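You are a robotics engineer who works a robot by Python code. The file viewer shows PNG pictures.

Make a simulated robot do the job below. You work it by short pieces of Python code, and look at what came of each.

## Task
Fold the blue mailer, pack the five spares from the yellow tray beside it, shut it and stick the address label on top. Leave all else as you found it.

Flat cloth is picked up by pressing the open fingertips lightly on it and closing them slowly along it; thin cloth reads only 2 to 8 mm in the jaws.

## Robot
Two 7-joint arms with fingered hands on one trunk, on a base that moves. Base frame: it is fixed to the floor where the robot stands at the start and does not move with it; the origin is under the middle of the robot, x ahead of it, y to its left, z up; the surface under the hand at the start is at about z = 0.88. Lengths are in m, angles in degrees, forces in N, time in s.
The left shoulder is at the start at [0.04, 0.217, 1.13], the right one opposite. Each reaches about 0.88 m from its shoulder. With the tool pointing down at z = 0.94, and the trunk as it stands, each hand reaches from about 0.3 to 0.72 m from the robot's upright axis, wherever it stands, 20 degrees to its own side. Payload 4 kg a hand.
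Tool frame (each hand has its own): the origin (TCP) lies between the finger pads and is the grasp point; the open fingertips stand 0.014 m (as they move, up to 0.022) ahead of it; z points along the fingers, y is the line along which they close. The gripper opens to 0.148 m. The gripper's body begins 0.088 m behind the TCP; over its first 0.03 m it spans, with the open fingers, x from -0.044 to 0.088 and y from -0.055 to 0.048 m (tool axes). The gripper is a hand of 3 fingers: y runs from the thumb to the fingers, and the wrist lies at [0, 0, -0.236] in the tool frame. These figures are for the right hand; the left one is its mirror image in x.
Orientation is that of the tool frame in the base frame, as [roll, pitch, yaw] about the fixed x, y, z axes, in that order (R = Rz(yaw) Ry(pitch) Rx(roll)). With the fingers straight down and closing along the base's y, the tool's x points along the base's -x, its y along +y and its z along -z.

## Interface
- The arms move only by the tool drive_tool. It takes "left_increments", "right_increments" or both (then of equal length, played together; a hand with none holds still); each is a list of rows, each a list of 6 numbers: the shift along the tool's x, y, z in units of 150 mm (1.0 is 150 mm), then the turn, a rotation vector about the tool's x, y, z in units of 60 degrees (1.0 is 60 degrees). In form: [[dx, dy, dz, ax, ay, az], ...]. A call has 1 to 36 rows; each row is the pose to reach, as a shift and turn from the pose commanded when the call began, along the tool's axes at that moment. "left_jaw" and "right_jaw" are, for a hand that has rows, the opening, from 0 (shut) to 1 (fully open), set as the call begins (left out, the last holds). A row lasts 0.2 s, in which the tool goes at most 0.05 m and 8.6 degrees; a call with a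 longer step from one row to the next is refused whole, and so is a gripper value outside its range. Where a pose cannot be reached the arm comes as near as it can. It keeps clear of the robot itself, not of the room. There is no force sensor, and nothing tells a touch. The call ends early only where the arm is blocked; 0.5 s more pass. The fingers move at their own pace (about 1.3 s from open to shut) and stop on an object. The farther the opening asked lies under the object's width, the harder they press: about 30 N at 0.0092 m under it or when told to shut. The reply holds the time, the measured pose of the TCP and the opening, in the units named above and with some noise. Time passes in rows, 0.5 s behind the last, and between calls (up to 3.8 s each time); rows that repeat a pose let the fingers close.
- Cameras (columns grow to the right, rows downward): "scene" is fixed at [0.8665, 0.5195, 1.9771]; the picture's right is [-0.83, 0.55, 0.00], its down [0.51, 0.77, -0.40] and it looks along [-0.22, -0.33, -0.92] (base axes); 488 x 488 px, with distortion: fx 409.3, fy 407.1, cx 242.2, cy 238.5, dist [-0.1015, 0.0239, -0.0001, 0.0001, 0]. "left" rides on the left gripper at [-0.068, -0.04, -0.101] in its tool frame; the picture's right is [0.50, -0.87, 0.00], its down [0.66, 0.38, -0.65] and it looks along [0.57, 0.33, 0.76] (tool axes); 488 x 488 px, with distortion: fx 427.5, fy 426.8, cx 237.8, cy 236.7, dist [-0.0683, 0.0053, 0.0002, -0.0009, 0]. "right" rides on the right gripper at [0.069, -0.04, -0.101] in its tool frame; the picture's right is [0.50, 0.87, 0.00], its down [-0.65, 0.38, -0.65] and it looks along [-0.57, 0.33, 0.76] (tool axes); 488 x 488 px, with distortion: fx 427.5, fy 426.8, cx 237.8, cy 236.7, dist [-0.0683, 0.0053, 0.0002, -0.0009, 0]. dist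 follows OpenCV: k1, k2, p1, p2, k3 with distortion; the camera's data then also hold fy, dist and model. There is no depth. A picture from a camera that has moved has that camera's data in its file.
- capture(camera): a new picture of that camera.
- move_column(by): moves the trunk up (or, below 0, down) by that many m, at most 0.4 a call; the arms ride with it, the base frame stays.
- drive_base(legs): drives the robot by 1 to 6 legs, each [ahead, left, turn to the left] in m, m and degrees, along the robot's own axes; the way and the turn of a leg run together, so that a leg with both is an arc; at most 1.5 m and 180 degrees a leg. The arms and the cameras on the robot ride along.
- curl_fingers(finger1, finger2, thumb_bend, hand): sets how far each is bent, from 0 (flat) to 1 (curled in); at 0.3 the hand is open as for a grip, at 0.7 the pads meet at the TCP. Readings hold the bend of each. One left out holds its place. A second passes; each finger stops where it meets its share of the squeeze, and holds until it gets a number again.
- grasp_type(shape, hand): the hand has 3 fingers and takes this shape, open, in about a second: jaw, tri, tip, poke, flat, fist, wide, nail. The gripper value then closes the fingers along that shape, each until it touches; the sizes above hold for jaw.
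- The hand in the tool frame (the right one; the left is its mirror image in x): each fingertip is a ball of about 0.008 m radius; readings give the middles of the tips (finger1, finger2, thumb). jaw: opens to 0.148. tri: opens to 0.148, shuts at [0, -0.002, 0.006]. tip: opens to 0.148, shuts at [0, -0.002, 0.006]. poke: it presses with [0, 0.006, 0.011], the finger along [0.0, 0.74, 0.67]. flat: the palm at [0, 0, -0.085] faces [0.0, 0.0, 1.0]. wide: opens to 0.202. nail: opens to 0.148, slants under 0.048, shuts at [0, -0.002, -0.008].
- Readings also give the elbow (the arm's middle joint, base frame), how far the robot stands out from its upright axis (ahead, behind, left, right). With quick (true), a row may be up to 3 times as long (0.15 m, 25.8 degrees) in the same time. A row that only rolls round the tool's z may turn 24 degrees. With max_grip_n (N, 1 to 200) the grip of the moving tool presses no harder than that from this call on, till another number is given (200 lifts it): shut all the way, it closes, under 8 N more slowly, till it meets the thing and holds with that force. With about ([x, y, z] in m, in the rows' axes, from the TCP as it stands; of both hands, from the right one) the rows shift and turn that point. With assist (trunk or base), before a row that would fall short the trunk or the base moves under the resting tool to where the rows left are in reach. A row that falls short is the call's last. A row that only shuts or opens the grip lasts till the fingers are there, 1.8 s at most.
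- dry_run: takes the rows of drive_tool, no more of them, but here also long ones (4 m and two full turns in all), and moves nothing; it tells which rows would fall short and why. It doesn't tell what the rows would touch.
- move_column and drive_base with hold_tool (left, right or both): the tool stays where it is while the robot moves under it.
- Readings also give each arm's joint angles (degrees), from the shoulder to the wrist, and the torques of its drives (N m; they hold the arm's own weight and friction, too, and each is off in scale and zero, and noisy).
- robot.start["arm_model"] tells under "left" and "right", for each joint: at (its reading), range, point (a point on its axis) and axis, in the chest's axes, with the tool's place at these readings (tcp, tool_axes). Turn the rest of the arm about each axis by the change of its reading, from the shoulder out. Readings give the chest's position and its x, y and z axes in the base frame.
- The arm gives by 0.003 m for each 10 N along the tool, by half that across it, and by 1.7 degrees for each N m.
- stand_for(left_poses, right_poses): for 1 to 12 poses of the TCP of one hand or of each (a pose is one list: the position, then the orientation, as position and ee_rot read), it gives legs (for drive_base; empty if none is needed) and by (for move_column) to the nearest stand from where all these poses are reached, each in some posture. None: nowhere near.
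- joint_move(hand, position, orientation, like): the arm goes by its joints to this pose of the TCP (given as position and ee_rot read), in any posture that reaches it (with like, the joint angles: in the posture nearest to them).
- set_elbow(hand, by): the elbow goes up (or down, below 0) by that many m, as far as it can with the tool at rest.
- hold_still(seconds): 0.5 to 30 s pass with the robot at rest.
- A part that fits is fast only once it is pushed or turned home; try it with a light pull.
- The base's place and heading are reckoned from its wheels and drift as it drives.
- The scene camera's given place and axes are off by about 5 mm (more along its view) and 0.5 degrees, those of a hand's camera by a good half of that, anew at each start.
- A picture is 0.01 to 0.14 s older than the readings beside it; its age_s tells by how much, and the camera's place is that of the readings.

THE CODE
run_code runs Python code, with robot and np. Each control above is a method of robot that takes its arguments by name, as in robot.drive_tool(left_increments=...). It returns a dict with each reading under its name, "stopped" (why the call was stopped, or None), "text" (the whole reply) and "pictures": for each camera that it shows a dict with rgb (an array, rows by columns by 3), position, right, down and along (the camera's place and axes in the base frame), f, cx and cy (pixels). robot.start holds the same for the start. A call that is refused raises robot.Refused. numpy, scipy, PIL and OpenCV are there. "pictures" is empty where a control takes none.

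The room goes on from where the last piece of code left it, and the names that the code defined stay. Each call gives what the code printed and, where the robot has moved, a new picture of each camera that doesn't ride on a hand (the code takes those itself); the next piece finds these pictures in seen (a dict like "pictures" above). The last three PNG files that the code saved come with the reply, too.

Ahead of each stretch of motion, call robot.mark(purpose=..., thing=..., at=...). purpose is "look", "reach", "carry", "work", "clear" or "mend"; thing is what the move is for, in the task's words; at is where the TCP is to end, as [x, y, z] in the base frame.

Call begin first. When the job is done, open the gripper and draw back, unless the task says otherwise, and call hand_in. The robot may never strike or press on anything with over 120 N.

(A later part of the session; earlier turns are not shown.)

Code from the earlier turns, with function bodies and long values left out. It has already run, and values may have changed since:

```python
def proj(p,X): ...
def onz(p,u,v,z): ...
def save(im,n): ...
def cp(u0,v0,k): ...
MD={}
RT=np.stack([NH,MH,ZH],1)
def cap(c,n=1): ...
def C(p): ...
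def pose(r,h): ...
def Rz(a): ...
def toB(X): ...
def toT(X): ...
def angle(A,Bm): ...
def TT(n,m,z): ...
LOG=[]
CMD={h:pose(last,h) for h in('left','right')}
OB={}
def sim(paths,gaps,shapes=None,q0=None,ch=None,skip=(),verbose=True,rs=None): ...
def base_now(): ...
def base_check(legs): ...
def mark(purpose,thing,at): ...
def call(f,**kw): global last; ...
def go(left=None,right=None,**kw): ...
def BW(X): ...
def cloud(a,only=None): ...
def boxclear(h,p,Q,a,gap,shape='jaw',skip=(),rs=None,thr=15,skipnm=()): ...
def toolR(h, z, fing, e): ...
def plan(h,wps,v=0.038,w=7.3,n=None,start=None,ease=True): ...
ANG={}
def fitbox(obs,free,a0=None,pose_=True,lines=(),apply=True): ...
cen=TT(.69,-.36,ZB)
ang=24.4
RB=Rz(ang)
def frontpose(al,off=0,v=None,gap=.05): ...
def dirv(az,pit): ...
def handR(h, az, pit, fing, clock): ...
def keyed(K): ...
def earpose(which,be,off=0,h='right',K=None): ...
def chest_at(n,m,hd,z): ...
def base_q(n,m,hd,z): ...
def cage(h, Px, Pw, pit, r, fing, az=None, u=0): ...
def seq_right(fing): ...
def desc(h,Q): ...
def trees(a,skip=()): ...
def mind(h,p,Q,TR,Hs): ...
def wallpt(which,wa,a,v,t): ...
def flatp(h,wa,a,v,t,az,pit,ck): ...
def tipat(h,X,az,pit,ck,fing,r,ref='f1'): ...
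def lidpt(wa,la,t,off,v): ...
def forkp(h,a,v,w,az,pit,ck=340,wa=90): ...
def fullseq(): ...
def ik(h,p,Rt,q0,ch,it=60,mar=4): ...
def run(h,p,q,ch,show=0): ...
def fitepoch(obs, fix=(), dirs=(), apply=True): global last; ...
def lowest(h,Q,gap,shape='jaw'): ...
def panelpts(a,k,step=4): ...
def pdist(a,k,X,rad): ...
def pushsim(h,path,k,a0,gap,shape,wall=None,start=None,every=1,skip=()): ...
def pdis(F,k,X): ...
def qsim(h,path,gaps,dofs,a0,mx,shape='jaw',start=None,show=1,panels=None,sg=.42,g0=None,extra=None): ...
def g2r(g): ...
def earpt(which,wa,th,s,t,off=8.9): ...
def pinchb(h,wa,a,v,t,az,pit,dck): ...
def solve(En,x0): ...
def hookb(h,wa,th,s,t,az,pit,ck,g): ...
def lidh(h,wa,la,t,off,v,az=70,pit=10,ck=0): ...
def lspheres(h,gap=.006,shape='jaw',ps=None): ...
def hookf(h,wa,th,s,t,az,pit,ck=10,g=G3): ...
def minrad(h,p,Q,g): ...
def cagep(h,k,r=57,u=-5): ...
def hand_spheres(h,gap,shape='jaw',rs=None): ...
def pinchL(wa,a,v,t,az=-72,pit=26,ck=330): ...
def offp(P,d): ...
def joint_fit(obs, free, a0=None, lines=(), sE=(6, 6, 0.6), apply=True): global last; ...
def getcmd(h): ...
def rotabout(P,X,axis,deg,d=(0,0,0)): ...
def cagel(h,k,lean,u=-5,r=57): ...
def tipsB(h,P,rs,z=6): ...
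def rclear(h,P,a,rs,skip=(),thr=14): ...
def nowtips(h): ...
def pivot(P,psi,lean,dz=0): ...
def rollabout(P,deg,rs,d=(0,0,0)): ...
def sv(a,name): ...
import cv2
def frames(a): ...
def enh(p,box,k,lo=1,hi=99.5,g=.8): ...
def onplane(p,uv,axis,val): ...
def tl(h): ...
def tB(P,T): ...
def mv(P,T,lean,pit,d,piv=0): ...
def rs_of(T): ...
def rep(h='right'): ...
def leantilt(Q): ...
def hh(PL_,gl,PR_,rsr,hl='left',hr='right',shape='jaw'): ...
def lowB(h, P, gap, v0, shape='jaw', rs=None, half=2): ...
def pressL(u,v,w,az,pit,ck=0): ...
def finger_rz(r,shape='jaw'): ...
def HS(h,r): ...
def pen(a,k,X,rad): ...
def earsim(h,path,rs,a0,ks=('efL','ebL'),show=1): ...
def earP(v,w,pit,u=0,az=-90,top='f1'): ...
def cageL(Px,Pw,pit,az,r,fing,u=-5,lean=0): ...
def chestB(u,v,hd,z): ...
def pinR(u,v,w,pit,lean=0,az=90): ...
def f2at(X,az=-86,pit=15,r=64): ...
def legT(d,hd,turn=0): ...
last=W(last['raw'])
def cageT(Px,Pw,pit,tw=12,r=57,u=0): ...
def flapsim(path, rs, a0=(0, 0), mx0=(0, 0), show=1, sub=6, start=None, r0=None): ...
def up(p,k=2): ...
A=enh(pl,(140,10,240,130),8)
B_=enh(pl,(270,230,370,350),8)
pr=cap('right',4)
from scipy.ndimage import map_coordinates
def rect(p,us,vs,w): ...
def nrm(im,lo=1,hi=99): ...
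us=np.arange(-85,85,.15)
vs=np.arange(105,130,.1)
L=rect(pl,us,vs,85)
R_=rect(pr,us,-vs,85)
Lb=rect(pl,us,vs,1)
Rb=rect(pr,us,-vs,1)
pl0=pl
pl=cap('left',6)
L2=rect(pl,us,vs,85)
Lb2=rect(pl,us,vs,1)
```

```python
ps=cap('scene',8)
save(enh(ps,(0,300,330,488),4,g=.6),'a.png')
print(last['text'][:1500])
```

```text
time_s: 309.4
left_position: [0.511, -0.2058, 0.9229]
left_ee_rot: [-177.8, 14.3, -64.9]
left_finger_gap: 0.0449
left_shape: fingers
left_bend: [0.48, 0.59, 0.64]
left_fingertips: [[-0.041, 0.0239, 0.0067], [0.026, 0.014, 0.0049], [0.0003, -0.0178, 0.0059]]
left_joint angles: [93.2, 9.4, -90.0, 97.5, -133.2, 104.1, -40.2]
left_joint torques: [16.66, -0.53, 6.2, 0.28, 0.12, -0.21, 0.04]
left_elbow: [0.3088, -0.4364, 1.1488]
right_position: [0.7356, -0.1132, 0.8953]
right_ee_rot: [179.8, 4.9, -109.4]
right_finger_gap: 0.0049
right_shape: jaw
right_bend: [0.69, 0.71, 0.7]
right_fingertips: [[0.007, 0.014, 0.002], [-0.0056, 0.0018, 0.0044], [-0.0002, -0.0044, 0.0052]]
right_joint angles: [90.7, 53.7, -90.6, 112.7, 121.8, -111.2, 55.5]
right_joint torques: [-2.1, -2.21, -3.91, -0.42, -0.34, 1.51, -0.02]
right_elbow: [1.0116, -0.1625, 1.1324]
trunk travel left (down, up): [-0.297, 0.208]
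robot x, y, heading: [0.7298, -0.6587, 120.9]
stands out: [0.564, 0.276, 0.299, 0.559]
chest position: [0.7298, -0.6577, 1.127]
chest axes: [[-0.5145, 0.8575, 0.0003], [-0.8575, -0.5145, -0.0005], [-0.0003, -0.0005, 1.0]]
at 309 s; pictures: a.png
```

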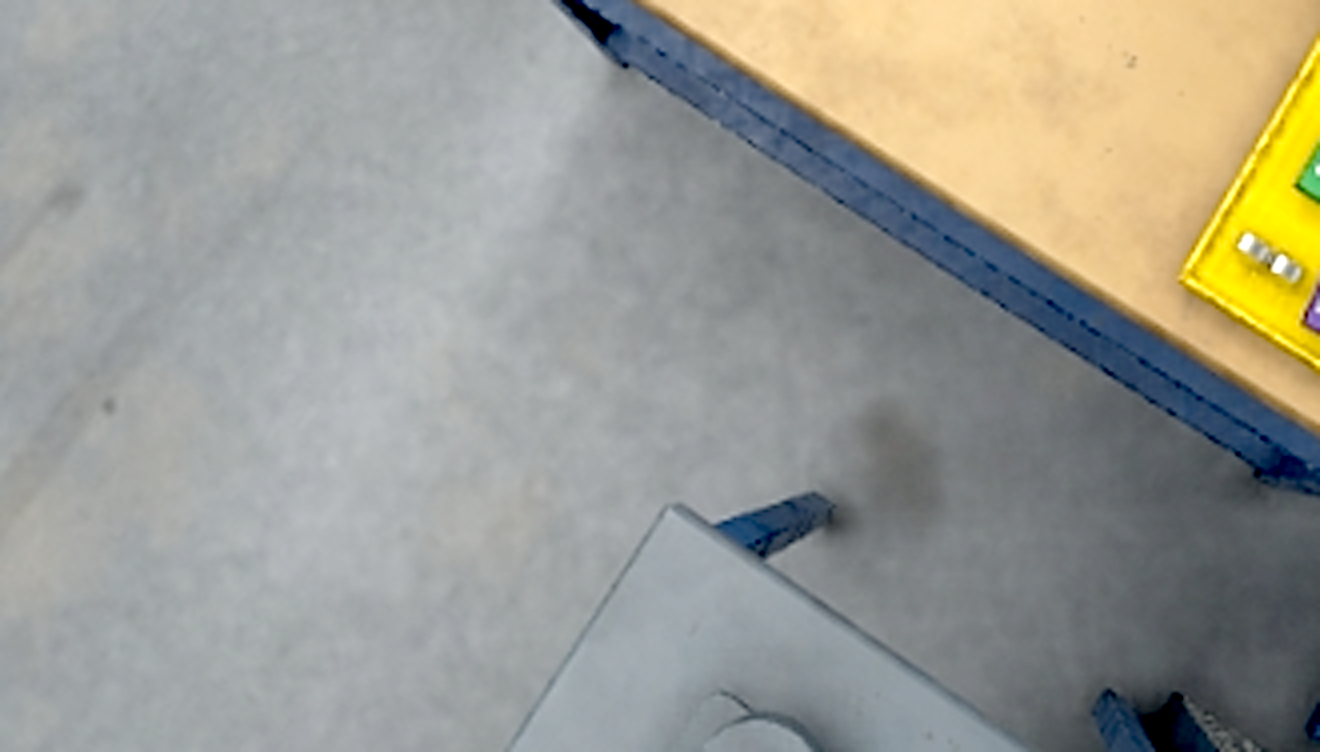

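```python
import time; print(last['time_s'])
c=cp(0,300,4); pc=C(ps)
for nm,uv in [('leg a',(815,492)),('leg b',(834,508)),('leg c',(830,523)),('table leg1',(625,66)),('table leg2',(1260,480))]:
    print(nm,toT(onz(pc,*c(*uv),0)).round(3))
for z in (.5,.6,.7,.75,.8,.9):
    print(z,[toT(onz(pc,*c(*uv),z)).round(3)[:2].tolist() for uv in [(672,505),(510,750),(1025,750),(715,525),(760,555),(760,720)]])
print(toT(pc['position']))
for h in ('left','right'):
    m=MD[h]; print(h,m['rng'].tolist()); print(np.round(m['pt'],3).tolist(),m['tcp'].round(3),m['at'])
# floor grid overlay
im=enh(ps,(0,0,488,488),2,g=.6)
for n in np.arange(.2,1.9,.1):
    for m in np.arange(-1.4,.5,.1):
        u,v=proj(pc,TT(n,m,0))
        if 0<u<488 and 0<v<488: cv2.circle(im,(int(u*2),int(v*2)),3 if abs(n-1.2)<.01 or abs(m+.5)<.01 else 1,(255,0,0),-1)
save(im,'a.png')
```

```text
309.4
leg a [ 1.156 -0.014  0.   ]
leg b [1.159 0.014 0.   ]
leg c [1.174 0.019 0.   ]
table leg1 [ 0.878 -0.482  0.   ]
table leg2 [0.881 0.401 0.   ]
0.5 [[1.191, -0.077], [1.417, -0.078], [1.191, 0.269], [1.184, -0.037], [1.183, 0.007], [1.287, 0.078]]
0.6 [[1.178, -0.064], [1.389, -0.065], [1.178, 0.258], [1.172, -0.027], [1.171, 0.014], [1.268, 0.08]]
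0.7 [[1.166, -0.051], [1.361, -0.052], [1.166, 0.247], [1.16, -0.017], [1.159, 0.022], [1.248, 0.083]]
0.75 [[1.159, -0.045], [1.346, -0.045], [1.159, 0.242], [1.154, -0.012], [1.153, 0.025], [1.239, 0.084]]
0.8 [[1.153, -0.038], [1.332, -0.039], [1.153, 0.237], [1.148, -0.007], [1.147, 0.029], [1.229, 0.085]]
0.9 [[1.14, -0.025], [1.304, -0.026], [1.14, 0.226], [1.135, 0.003], [1.135, 0.036], [1.21, 0.087]]
[1.00456022 0.11111551 1.9680806 ]
left [[-66.0, 170.0], [-23.0, 147.0], [-147.0, 147.0], [2.0, 144.0], [-164.0, 164.0], [-164.0, 164.0], [-172.0, 172.0]]
[[0.035, 0.146, 0.001], [0.035, 0.216, 0.001], [0.093, 0.289, 0.059], [0.25, 0.438, 0.197], [0.337, 0.426, 0.231], [0.503, 0.347, 0.273], [0.504, 0.347, 0.218]] [0.505 0.347 0.037] [ 134.97   41.54 -119.6    72.42 -105.96  128.06 -110.3 ]
right [[-66.0, 170.0], [-23.0, 147.0], [-147.0, 147.0], [2.0, 144.0], [-164.0, 164.0], [-164.0, 164.0], [-172.0, 172.0]]
[[0.035, -0.147, 0.001], [0.035, -0.217, 0.001], [0.118, -0.283, 0.029], [0.327, -0.413, 0.105], [0.372, -0.339, 0.142], [0.411, -0.162, 0.196], [0.411, -0.162, 0.141]] [ 0.413 -0.162 -0.04 ] [ 108.27   36.87  -77.52  109.31 -118.38  135.32  116.7 ]
at 309 s; pictures: a.png
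```

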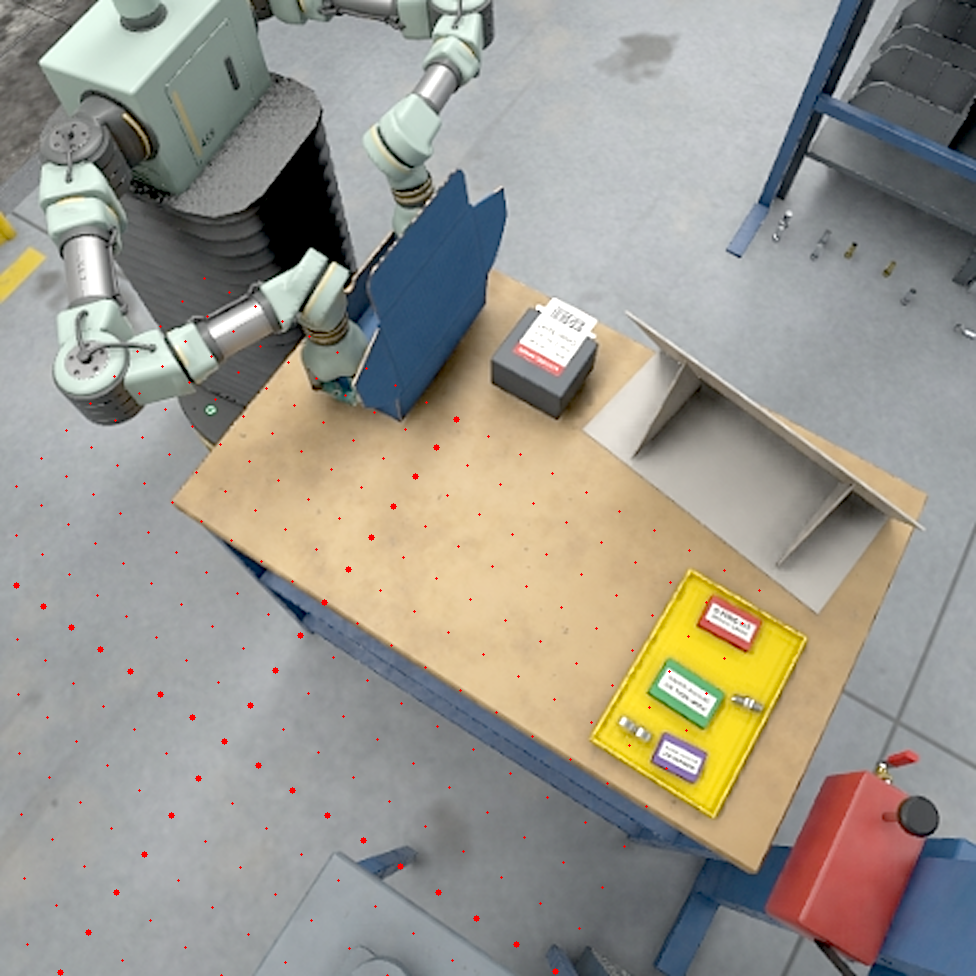

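```python
G=dict(globals()); o=[]
for k,v in G.items():
    if isinstance(v,dict) and 'rgb' in v and v.get('cam') in('left','right') and v.get('ep',0)>=4:
        o.append((k,v['cam'],v['ep'],toB(C(v)['position']).round(0).tolist()))
print(len(o)); print(o)
print(pl.keys())
```

```text
4
[('pl', 'left', 5, [40.0, 82.0, 157.0]), ('pr', 'right', 5, [-97.0, -98.0, 109.0]), ('PL', 'left', 5, [58.0, 241.0, 159.0]), ('pl0', 'left', 5, [39.0, 81.0, 156.0])]
dict_keys(['position', 'right', 'down', 'along', 'f', 'cx', 'cy', 'fy', 'dist', 'model', 'age_s', 'rgb', 'cam', 'ep'])
at 309 s; pictures: none, as the robot has not moved
```

```python
c=cp(0,0,1)
# update the box pose from the slot ends in both hand cameras
def slotuv(p,u,v): return proj(C(p),BW([u,v,1.]))
obs=[('base',59,114.3,pl0,slotuv(pl0,55.7,115.3)),('base',26,114.3,pl0,slotuv(pl0,22.5,115.15)),('base',-59,114.3,pl0,slotuv(pl0,-61.6,114.5)),
     ('base',59,-114.3,pr,slotuv(pr,57.7,-112.7)),('base',26,-114.3,pr,slotuv(pr,25.2,-113.2)),('base',-26,-114.3,pr,slotuv(pr,-26.1,-114.2))]
ANG.update(inL=180,outL=90,skL=0,outR=90)
a=fitbox(obs,[],apply=True)
print(toT(cen),ang-24.4)
def pinL(u,v,w,lean,roll=5):
    z=np.array([np.sin(np.radians(lean)),0,-np.cos(np.radians(lean))]); f=np.array([-np.cos(np.radians(lean)),0,-np.sin(np.radians(lean))])
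    e=np.array([0,-1,0])*np.cos(np.radians(roll))+f*np.sin(np.radians(roll)); Q=toolR('left',z,'th',e)
    return BW([u,v,w])-Q@[0,0,.006],Q
PLp=pinL(22,121.5,24,27)
print(tipsB('left',PLp,(47.5,29.5,18)), boxclear('left',*PLp,ANG,.02,rs=(47.5,29.5,18)))
pa=plan('left',[PLp],v=.012); sim({'left':pa},{'left':.02})
```

```text
res [-0.2  0.9 -0.  -1.3  2.  -1.8  0.6 -0.5  0.4 -0.6  0.7 -0.5] shift B [-1.2  0.6] turn 1.06 {}
box T [ 0.4857 -0.3794  0.8821] yaw T 92.19
[ 0.485718   -0.37935765  0.88207619] 92.19133129028816
[[ 60.4 141.6  43.5]
 [  0.5 138.4  13. ]
 [ 20.6 103.6  23.3]] base:12f2tip efL:9f2 ebL:8thtip outL:6f2tip topL:9f2 inL:3thtip
left 4 rows err 0.0000 q [  96.    9.  -99.  105. -143.   97.  -31.] elb [ 0.1  -0.52  1.17] wr [ 0.37 -0.48  1.12]
   l-table 11 f2tip@3
at 309 s; pictures: none, as the robot has not moved
```

```python
r0=last
P1=pinL(22,121.5,27,27); P2=pinL(22,121.5,15,27)
mark('work','top of the left inner wall of the blue mailer',P2[0])
pa=plan('left',[P1],v=.012); pa+=plan('left',[P2],v=.005,start=P1)
go(left=pa); rep('left')
pl=cap('left',6); L3=rect(pl,us,vs,85); Lb3=rect(pl,us,vs,1)
save(np.vstack([nrm(L2,1,70),nrm(L3,1,70),nrm(Lb2),nrm(Lb3)]),'a.png'); save(enh(pl,(0,0,488,488),2),'b.png')
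```

```text
left B [ 19.5 122.6  21.3] err [0.2 1.1 1. ] ang 0.6 gap 0.0456 q [  93.   10.  -97.  105. -147.  101.  -33.] elbT [ 0.09 -0.51  1.14]
[[60.8, 142.7, 35.2], [2.2, 138.7, 6.4], [20.5, 103.6, 16.2]] [0.48, 0.6, 0.63] F [-2.7 -0.9  4.1] other [ -12.  -127.    13.2] []
at 312 s; pictures: scene, a.png, b.png
```

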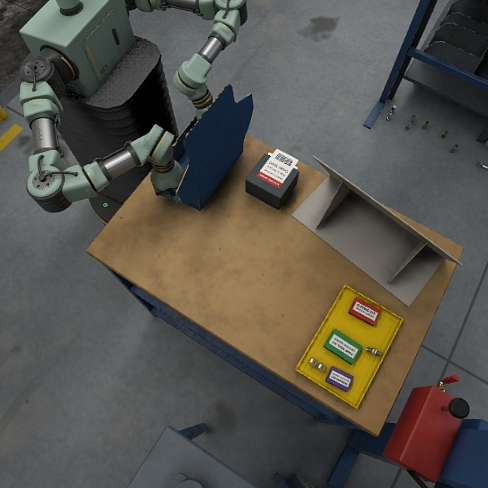

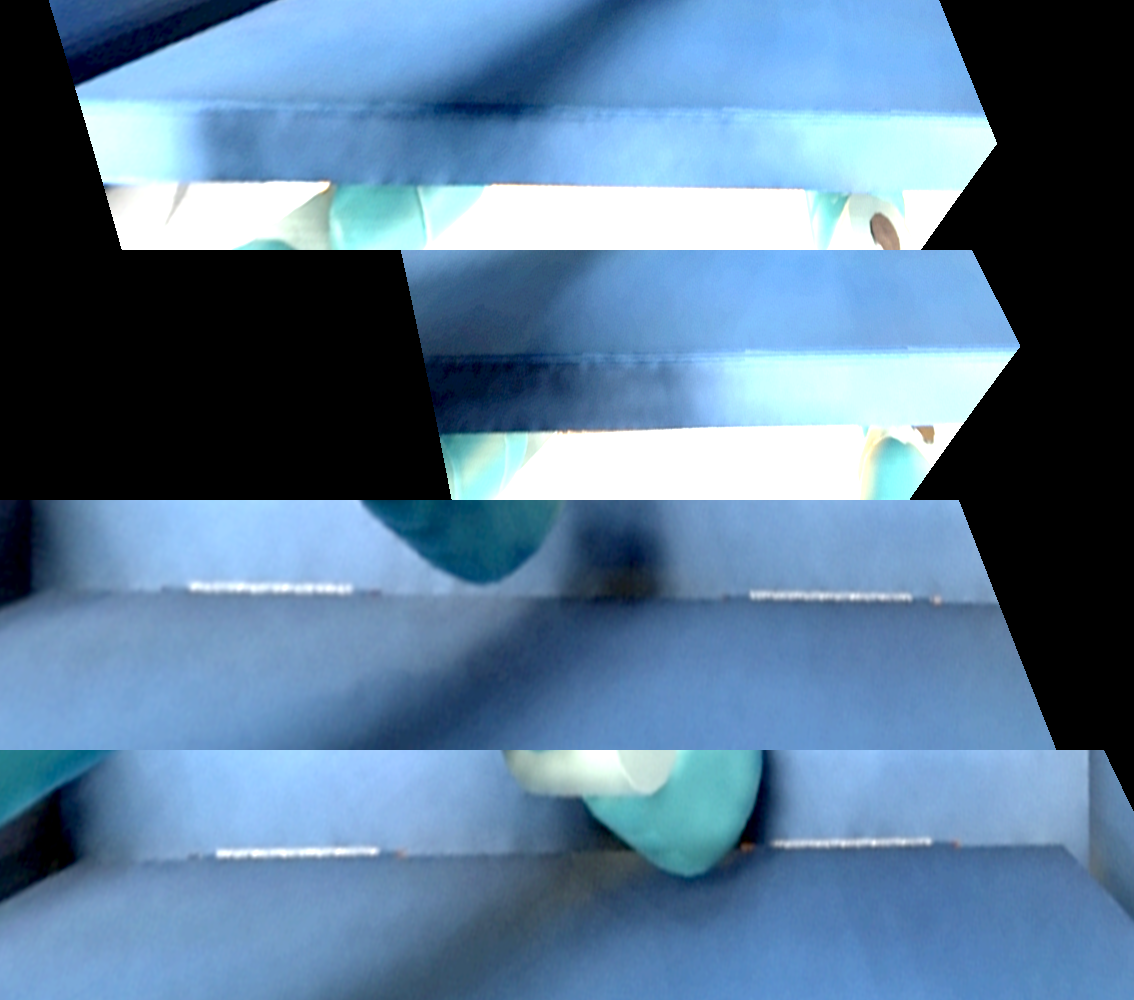

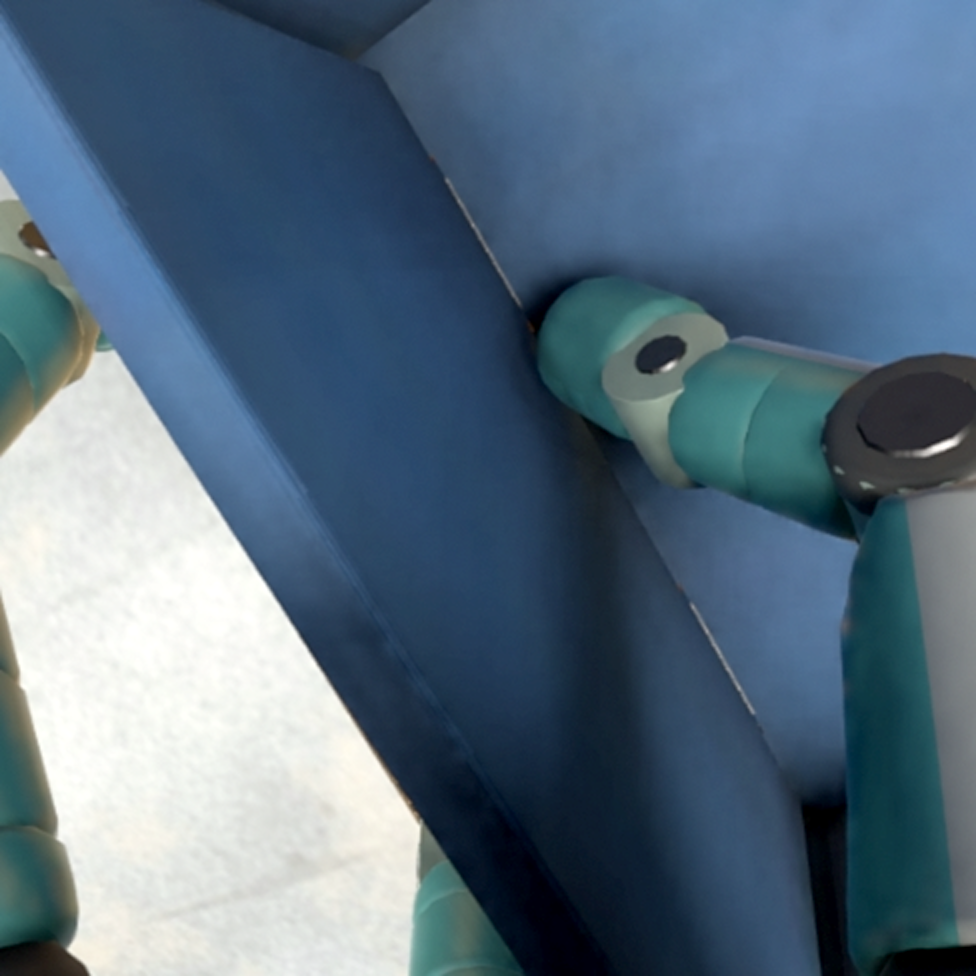

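```python
r0=last; plrel=pl
go(left=[CMD['left']],left_jaw=0,max_grip_n=35); rep('left')
pl=cap('left',8); L4=rect(pl,us,vs,85); Lb4=rect(pl,us,vs,1)
pr=cap('right',8); Rb=rect(pr,us,-vs,1)
save(np.vstack([nrm(L3,1,70),nrm(L4,1,70),nrm(Lb3),nrm(Lb4)]),'a.png'); save(enh(pl,(0,0,488,488),2),'b.png')
```

```text
left B [ 19.8 122.8  18.8] err [ 0.6  1.3 -1.5] ang 0.5 gap 0.0317 q [  93.   10.  -97.  105. -147.  100.  -33.] elbT [ 0.09 -0.52  1.15]
[[54.7, 139.2, 30.2], [8.7, 134.5, 6.5], [21.4, 104.8, 12.6]] [0.53, 0.64, 0.64] F [ 0.9 -1.1 -4.6] other [ -11.9 -127.    13.2] []
at 313 s; pictures: scene, a.png, b.png
```

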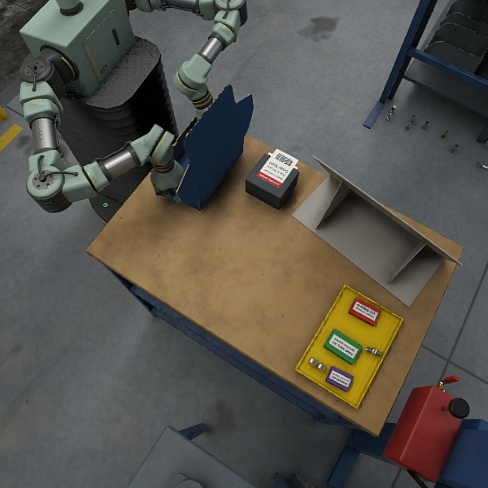

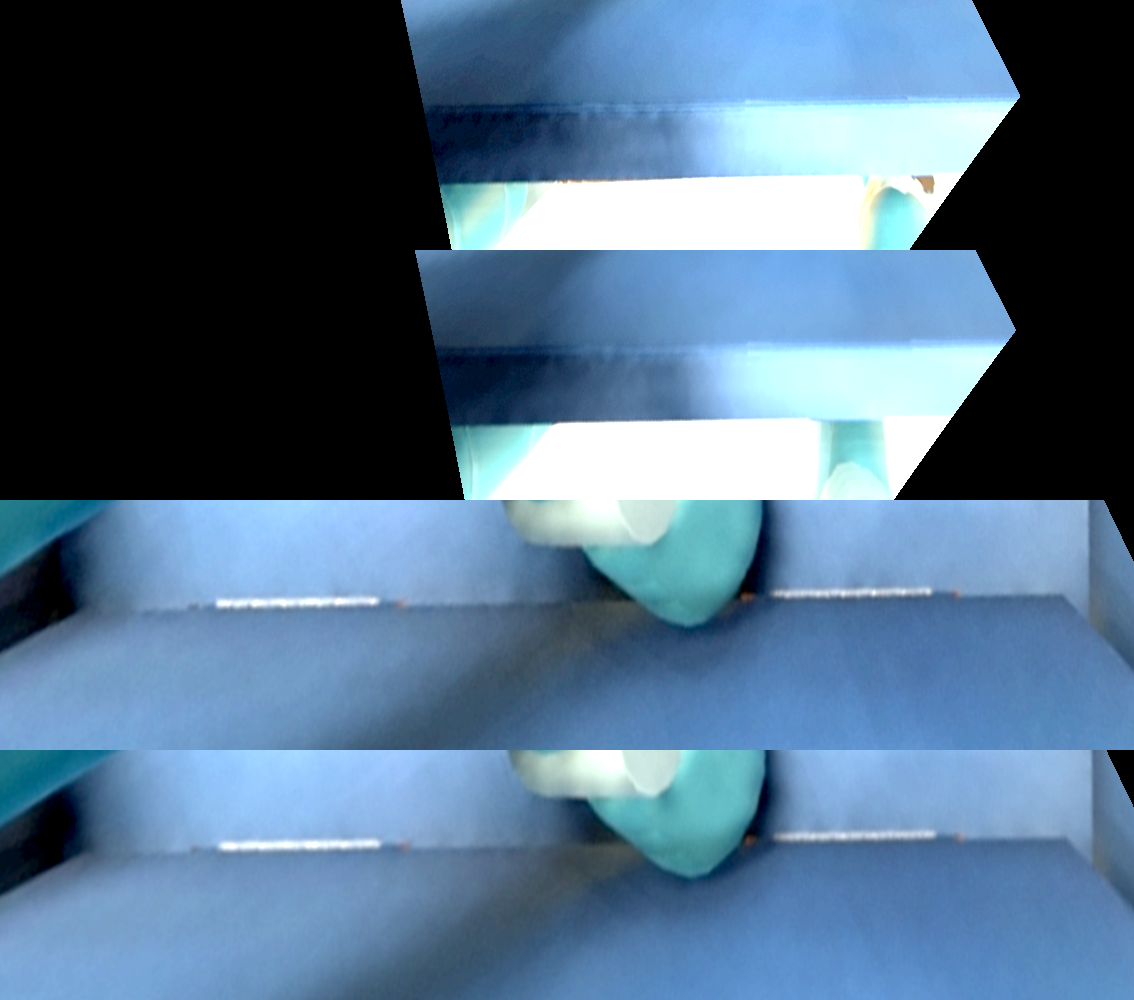

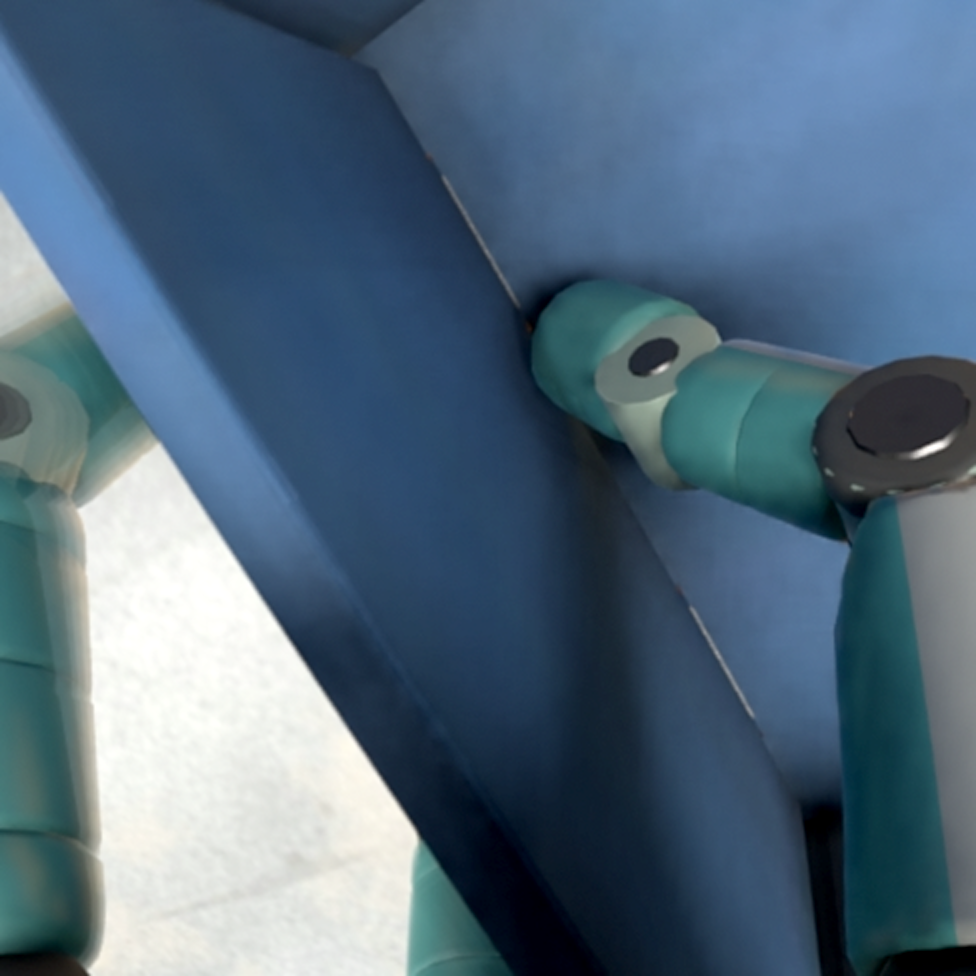

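```python
print(toB(nowtips('left')).round(1).tolist())
pl=cap('left',8); L4=rect(pl,us,vs,85); Lb4=rect(pl,us,vs,1)
save(np.vstack([nrm(L3,1,70),nrm(L4,1,70),nrm(Lb3),nrm(Lb4)]),'a.png'); save(enh(pl,(0,0,488,488),2),'b.png')
```

```text
[[46.7, 134.2, 25.9], [15.5, 129.3, 8.9], [21.2, 104.3, 12.9]]
at 313 s; pictures: scene, a.png, b.png
```

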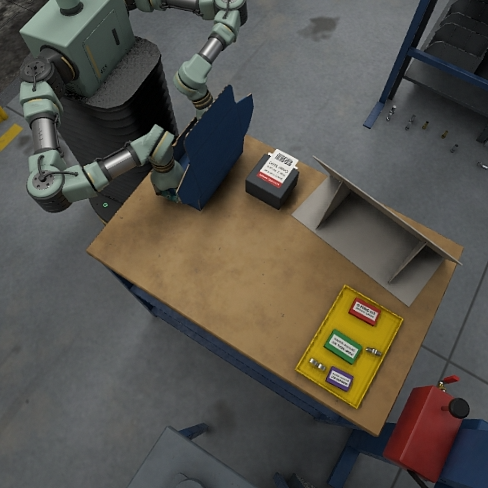

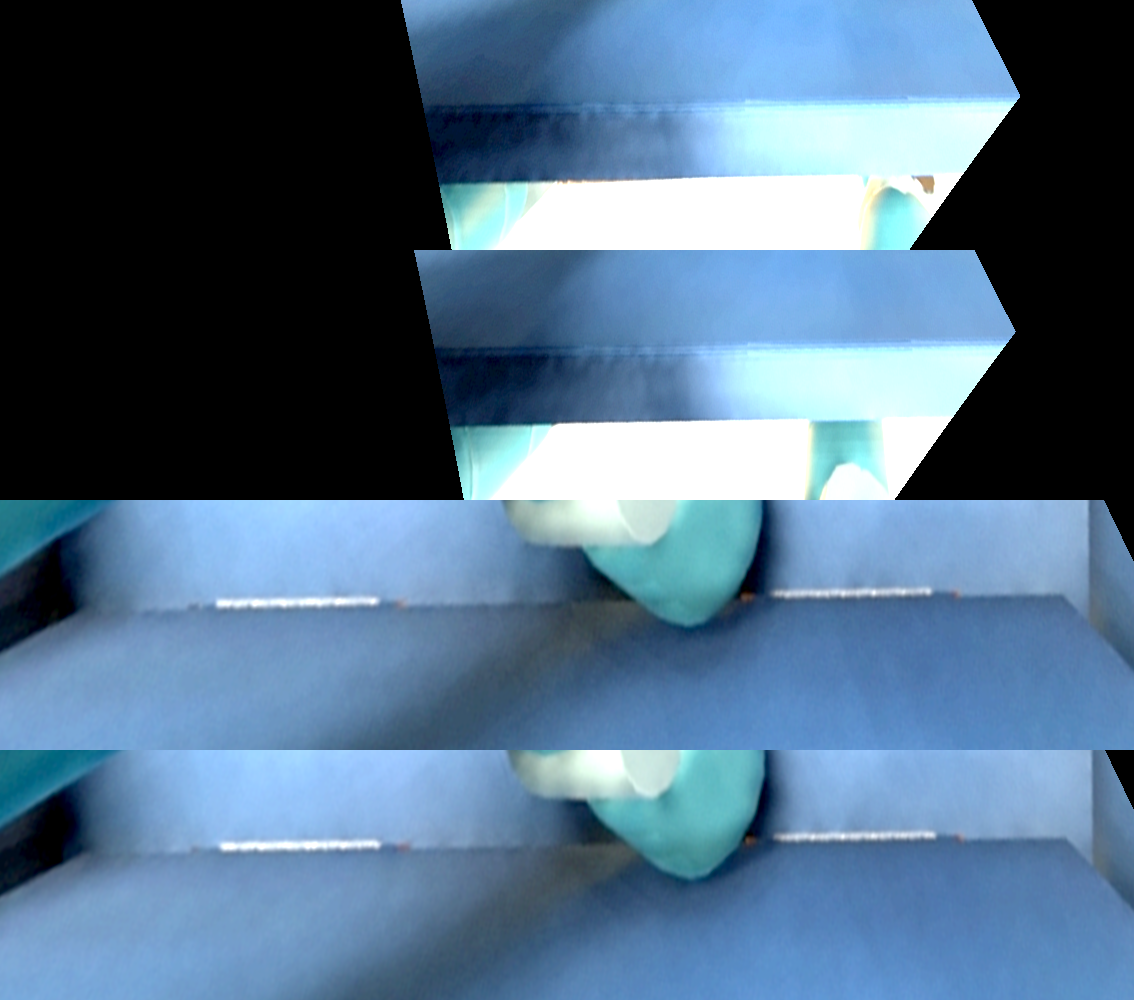

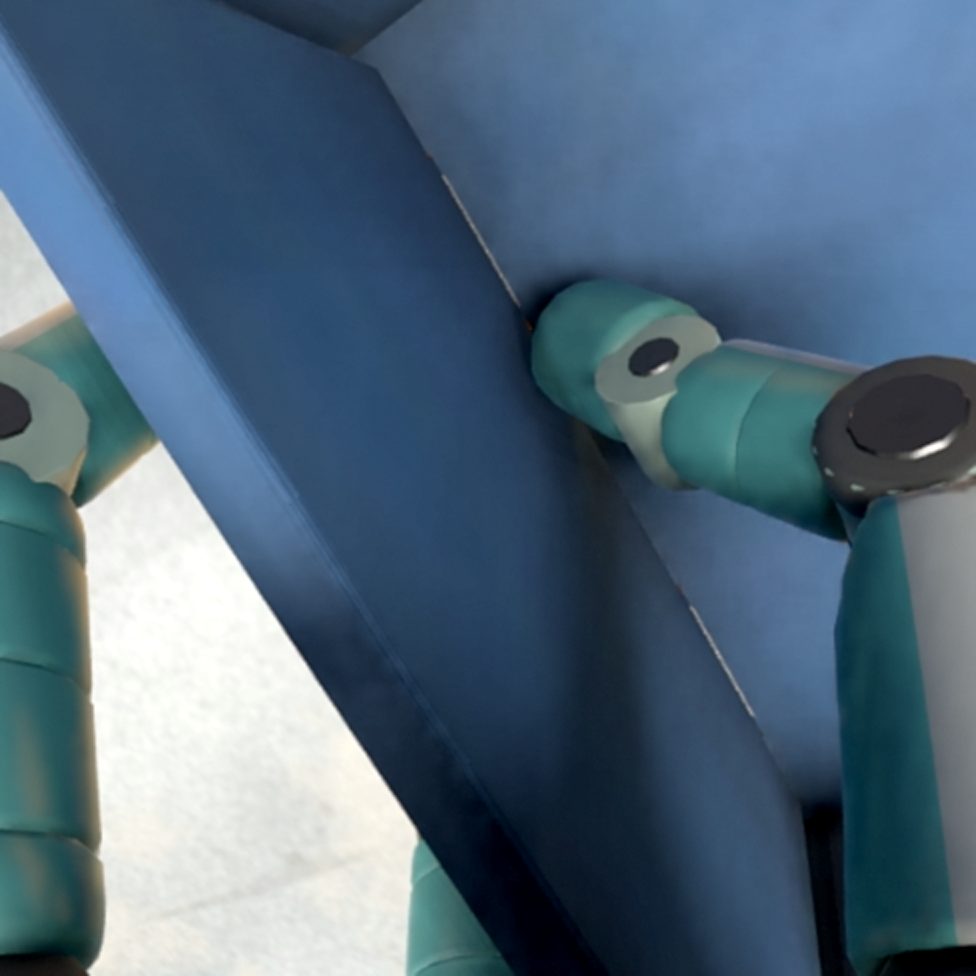

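```python
us2=np.arange(-90,90,.125); vs2=np.arange(109,121,.05)
def loc(im):
    from scipy.ndimage import gaussian_filter
    g=np.log(im+8); m=np.median(g[:60],axis=0,keepdims=True); m=gaussian_filter(m,(0,25,0)); return np.clip(128+(g-m)*330,0,255).astype('uint8')
rowsI=[loc(rect(p,us2,s*vs2,1)) for p,s in((pl0,1),(plrel,1),(pl,1),(pr,-1))]
im=np.vstack(rowsI).copy()
for u in range(-80,90,10): cv2.line(im,(int((u+90)*8),0),(int((u+90)*8),8),(255,0,0),1)
save(im,'a.png')
for p in (pl0,plrel,pl,pr): print(toB(C(p)['position']).round(1))
```

```text
[ 41.5  79.4 156. ]
[ 29.7  80.3 140. ]
[ 30.   79.6 138.6]
[-97.2 -96.9 109.3]
at 313 s; pictures: a.png
```

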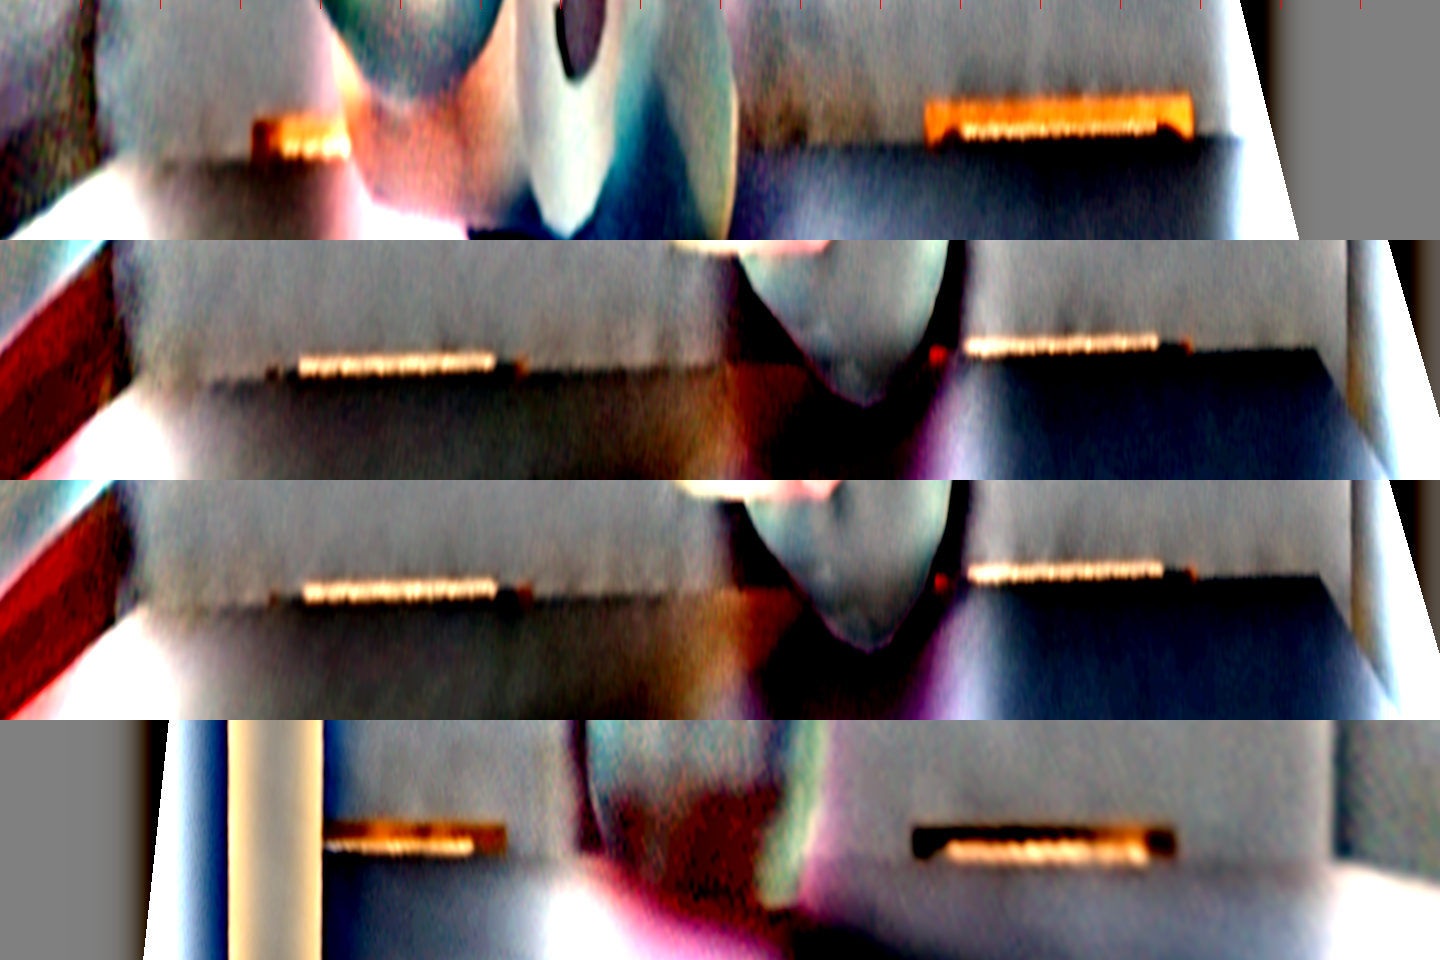

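```python
r0=last
pR,QR=pose(last,'right'); print('cmd-meas',((CMD['right'][0]-pR)@RB*1000).round(1),angle(CMD['right'][1],QR))
tg=(CMD['right'][0]+[0,0,.0215],CMD['right'][1])
mark('carry','blue mailer',TT(.69,-.16,.895))
pa=plan('right',[tg],v=.006)
go(right=pa,left=[CMD['left']]); rep('left'); rep('right')
pl=cap('left',8); pr=cap('right',8)
rowsI=[loc(rect(p,us2,s*vs2,1)) for p,s in((pl0,1),(plrel,1),(pl,1),(pr,-1))]
save(np.vstack(rowsI),'a.png'); save(np.hstack([enh(pl,(0,0,488,488),1.5),enh(pr,(0,0,488,488),1.5)]),'b.png')
```

```text
cmd-meas [  0.3   1.1 -20.3] 0.7280106472139439
left B [ 21.9 122.9  18.7] err [ 2.6  1.4 -1.6] ang 0.3 gap 0.0126 q [  94.   10.  -97.  106. -147.  101.  -33.] elbT [ 0.09 -0.51  1.15]
right B [ -11.9 -127.5   13.3] err [-0.3 -1.6 -1.1] ang 0.5 gap 0.004 q [  92.   54.  -91.  113.  123. -112.   56.] elbT [ 0.84 -0.54  1.13]
[[30.2, 130.1, 15.3], [16.8, 129.3, 10.5], [22.1, 106.5, 14.1]] [0.69, 0.69, 0.64] F [0.  3.3 1.3] other [ -11.9 -127.5   13.3] []
[[-6.7, -112.8, 10.7], [-7.0, -132.6, 9.3], [-15.2, -131.6, 7.7]] [0.69, 0.71, 0.7] F [  7.8   5.  -38.5] other [ 21.9 122.9  18.7] []
at 315 s; pictures: scene, a.png, b.png
```

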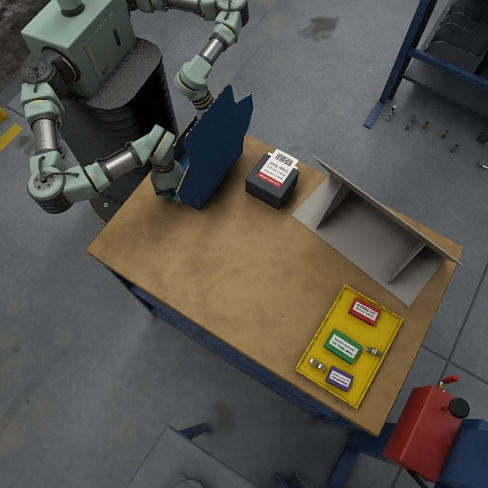

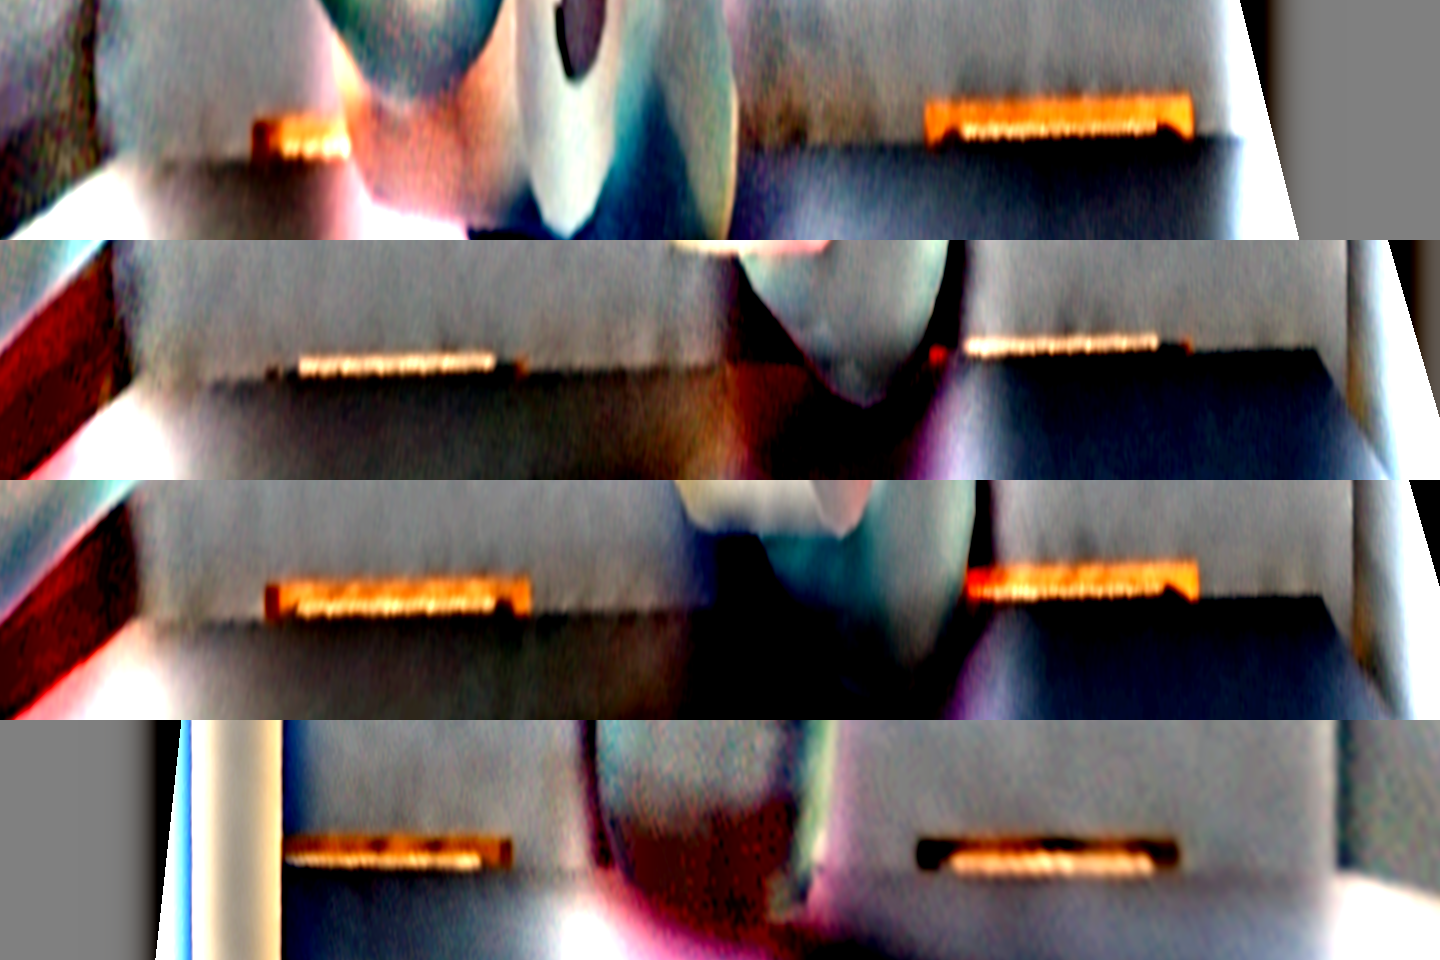

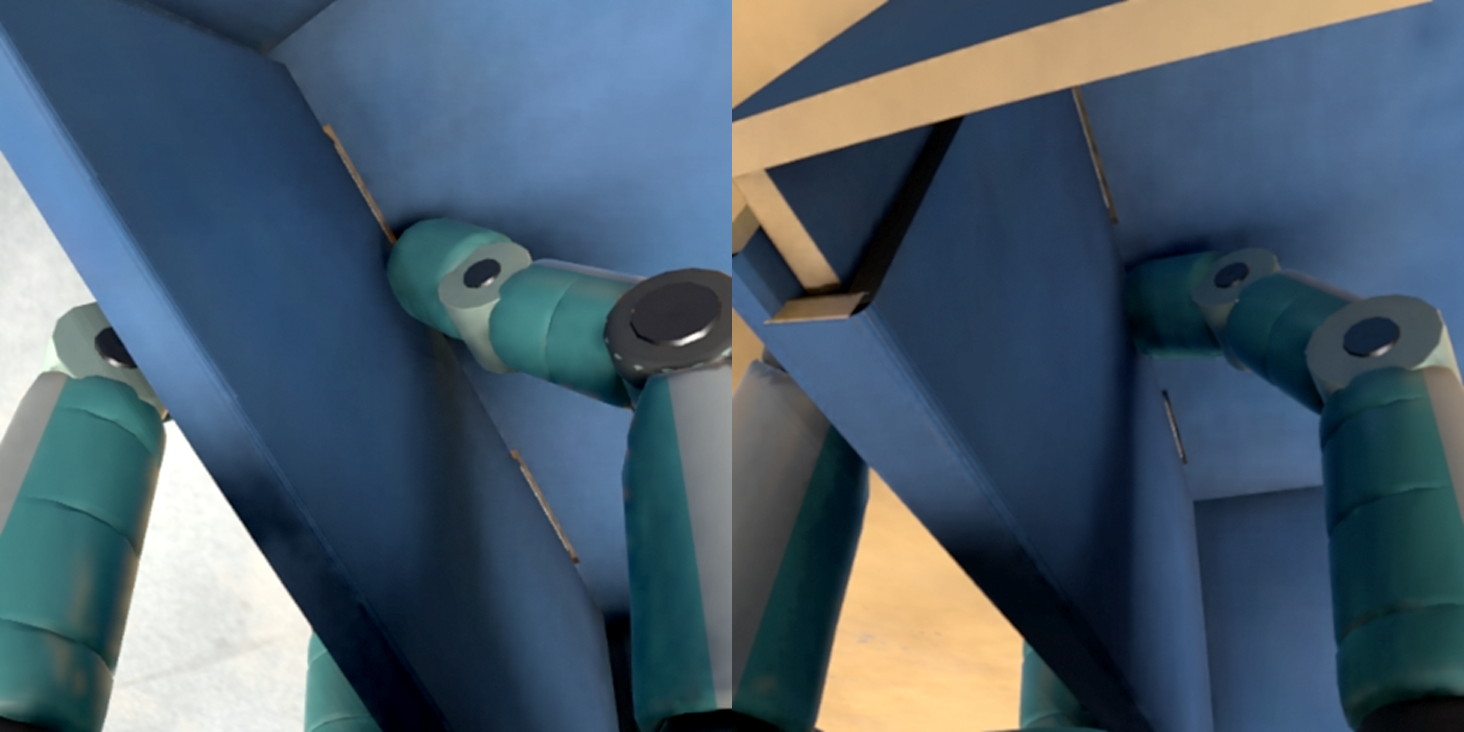

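```python
print(base_now())
prev=None
for r in LOG:
    b=r['raw']['robot x, y, heading'] if 'raw' in r else r['robot x, y, heading']
    if prev is not None and np.abs(np.array(b)-prev).max()>.02 and (abs(b[2]-prev[2])>1 or np.hypot(b[0]-prev[0],b[1]-prev[1])>.01): print(r['time_s'],prev,b)
    prev=np.array(b)
def arcleg(b0,b1):
    # leg with constant speeds in the robot's own axes from pose b0 to pose b1 (table axes)
    t=b1[2]-b0[2]; th=np.radians(t); d=np.array(b1[:2])-b0[:2]; k=1 if abs(th)<1e-6 else (th/2)/np.sin(th/2)
    l=legT(d*k,b0[2]+t/2,float(t)); return [round(l[0],4),round(l[1],4),round(l[2],2)]
b0=base_now(); b1=[.89,-.868,104]; b2=[1.245,-.47,188]
legs=[arcleg(b0,b1),arcleg(b1,b2)]; print(legs)
tr=base_check(legs)
cl=np.vstack(list(cloud(ANG).values())); rel=(toT(cl)-[b0[0],b0[1],-.03])@Rz(b0[2]); best={}
for b in tr[::2]:
    Y=(rel@Rz(b[2]).T+[b[0],b[1],0])@RT.T
    for k,t in OB.items(): best[k]=min(best.get(k,9),t.query(Y)[0].min())
print(best)
```

```text
[ 0.38936031 -0.8838194  97.30976383]
56.6 [ 0.0786 -0.1791 24.6   ] [1.0692, -0.5159, 112.7]
140.4 [  1.0692  -0.5159 112.7   ] [1.2299, -0.3558, 121.3]
280.4 [  1.2298  -0.3559 121.3   ] [1.0316, -0.5363, 121.1]
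287.1 [  1.0316  -0.5363 121.1   ] [0.7297, -0.6587, 120.9]
[[-0.0771, -0.4952, 6.69], [-0.0786, -0.5789, 84.0]]
end [  1.245  -0.47  188.   ] min table dist 0.345 {('left', 'disp'): (np.float64(0.125), 'f1'), ('left', 'table'): (np.float64(0.005), 'f2tip'), ('right', 'table'): (np.float64(0.004), 'f1tip')}
{'easel': np.float64(0.2425382224970586), 'disp': np.float64(0.0804454175205419), 'tray': np.float64(0.34689518216020937)}
at 315 s; pictures: none, as the robot has not moved
```

```python
dz=np.array([0,0,.032])
L_=plan('left',[(CMD['left'][0]+dz,CMD['left'][1])],n=3); R2=plan('right',[(CMD['right'][0]+dz,CMD['right'][1])],n=3)
pl_a,pr_a=pl,pr
go(left=L_,right=R2); rep('left'); rep('right')
pl=cap('left',2); pr=cap('right',2)
save(np.vstack([np.hstack([enh(pl_a,(0,0,488,488),1),enh(pr_a,(0,0,488,488),1)]),np.hstack([enh(pl,(0,0,488,488),1),enh(pr,(0,0,488,488),1)])]),'b.png')
```

```text
left B [ 22.4 121.8  48.9] err [ 3.2  0.3 -3.4] ang 0.2 gap 0.012 q [  97.   10.  -95.  106. -144.  102.  -35.] elbT [ 0.09 -0.52  1.17]
right B [ -12.8 -128.    46.8] err [-1.3 -2.2  0.4] ang 0.5 gap 0.004 q [  97.   54.  -92.  113.  128. -114.   58.] elbT [ 0.84 -0.54  1.16]
[[28.9, 127.7, 46.7], [19.4, 127.7, 43.0], [23.4, 107.9, 44.8]] [0.71, 0.71, 0.65] F [-1.   1.3 -1.3] other [ -12.8 -128.    46.8] []
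[[-7.7, -113.4, 44.2], [-7.9, -132.6, 43.8], [-16.1, -132.2, 41.2]] [0.69, 0.71, 0.7] F [  7.6   5.7 -38.6] other [ 22.4 121.8  48.9] []
at 316 s; pictures: scene, b.png
```

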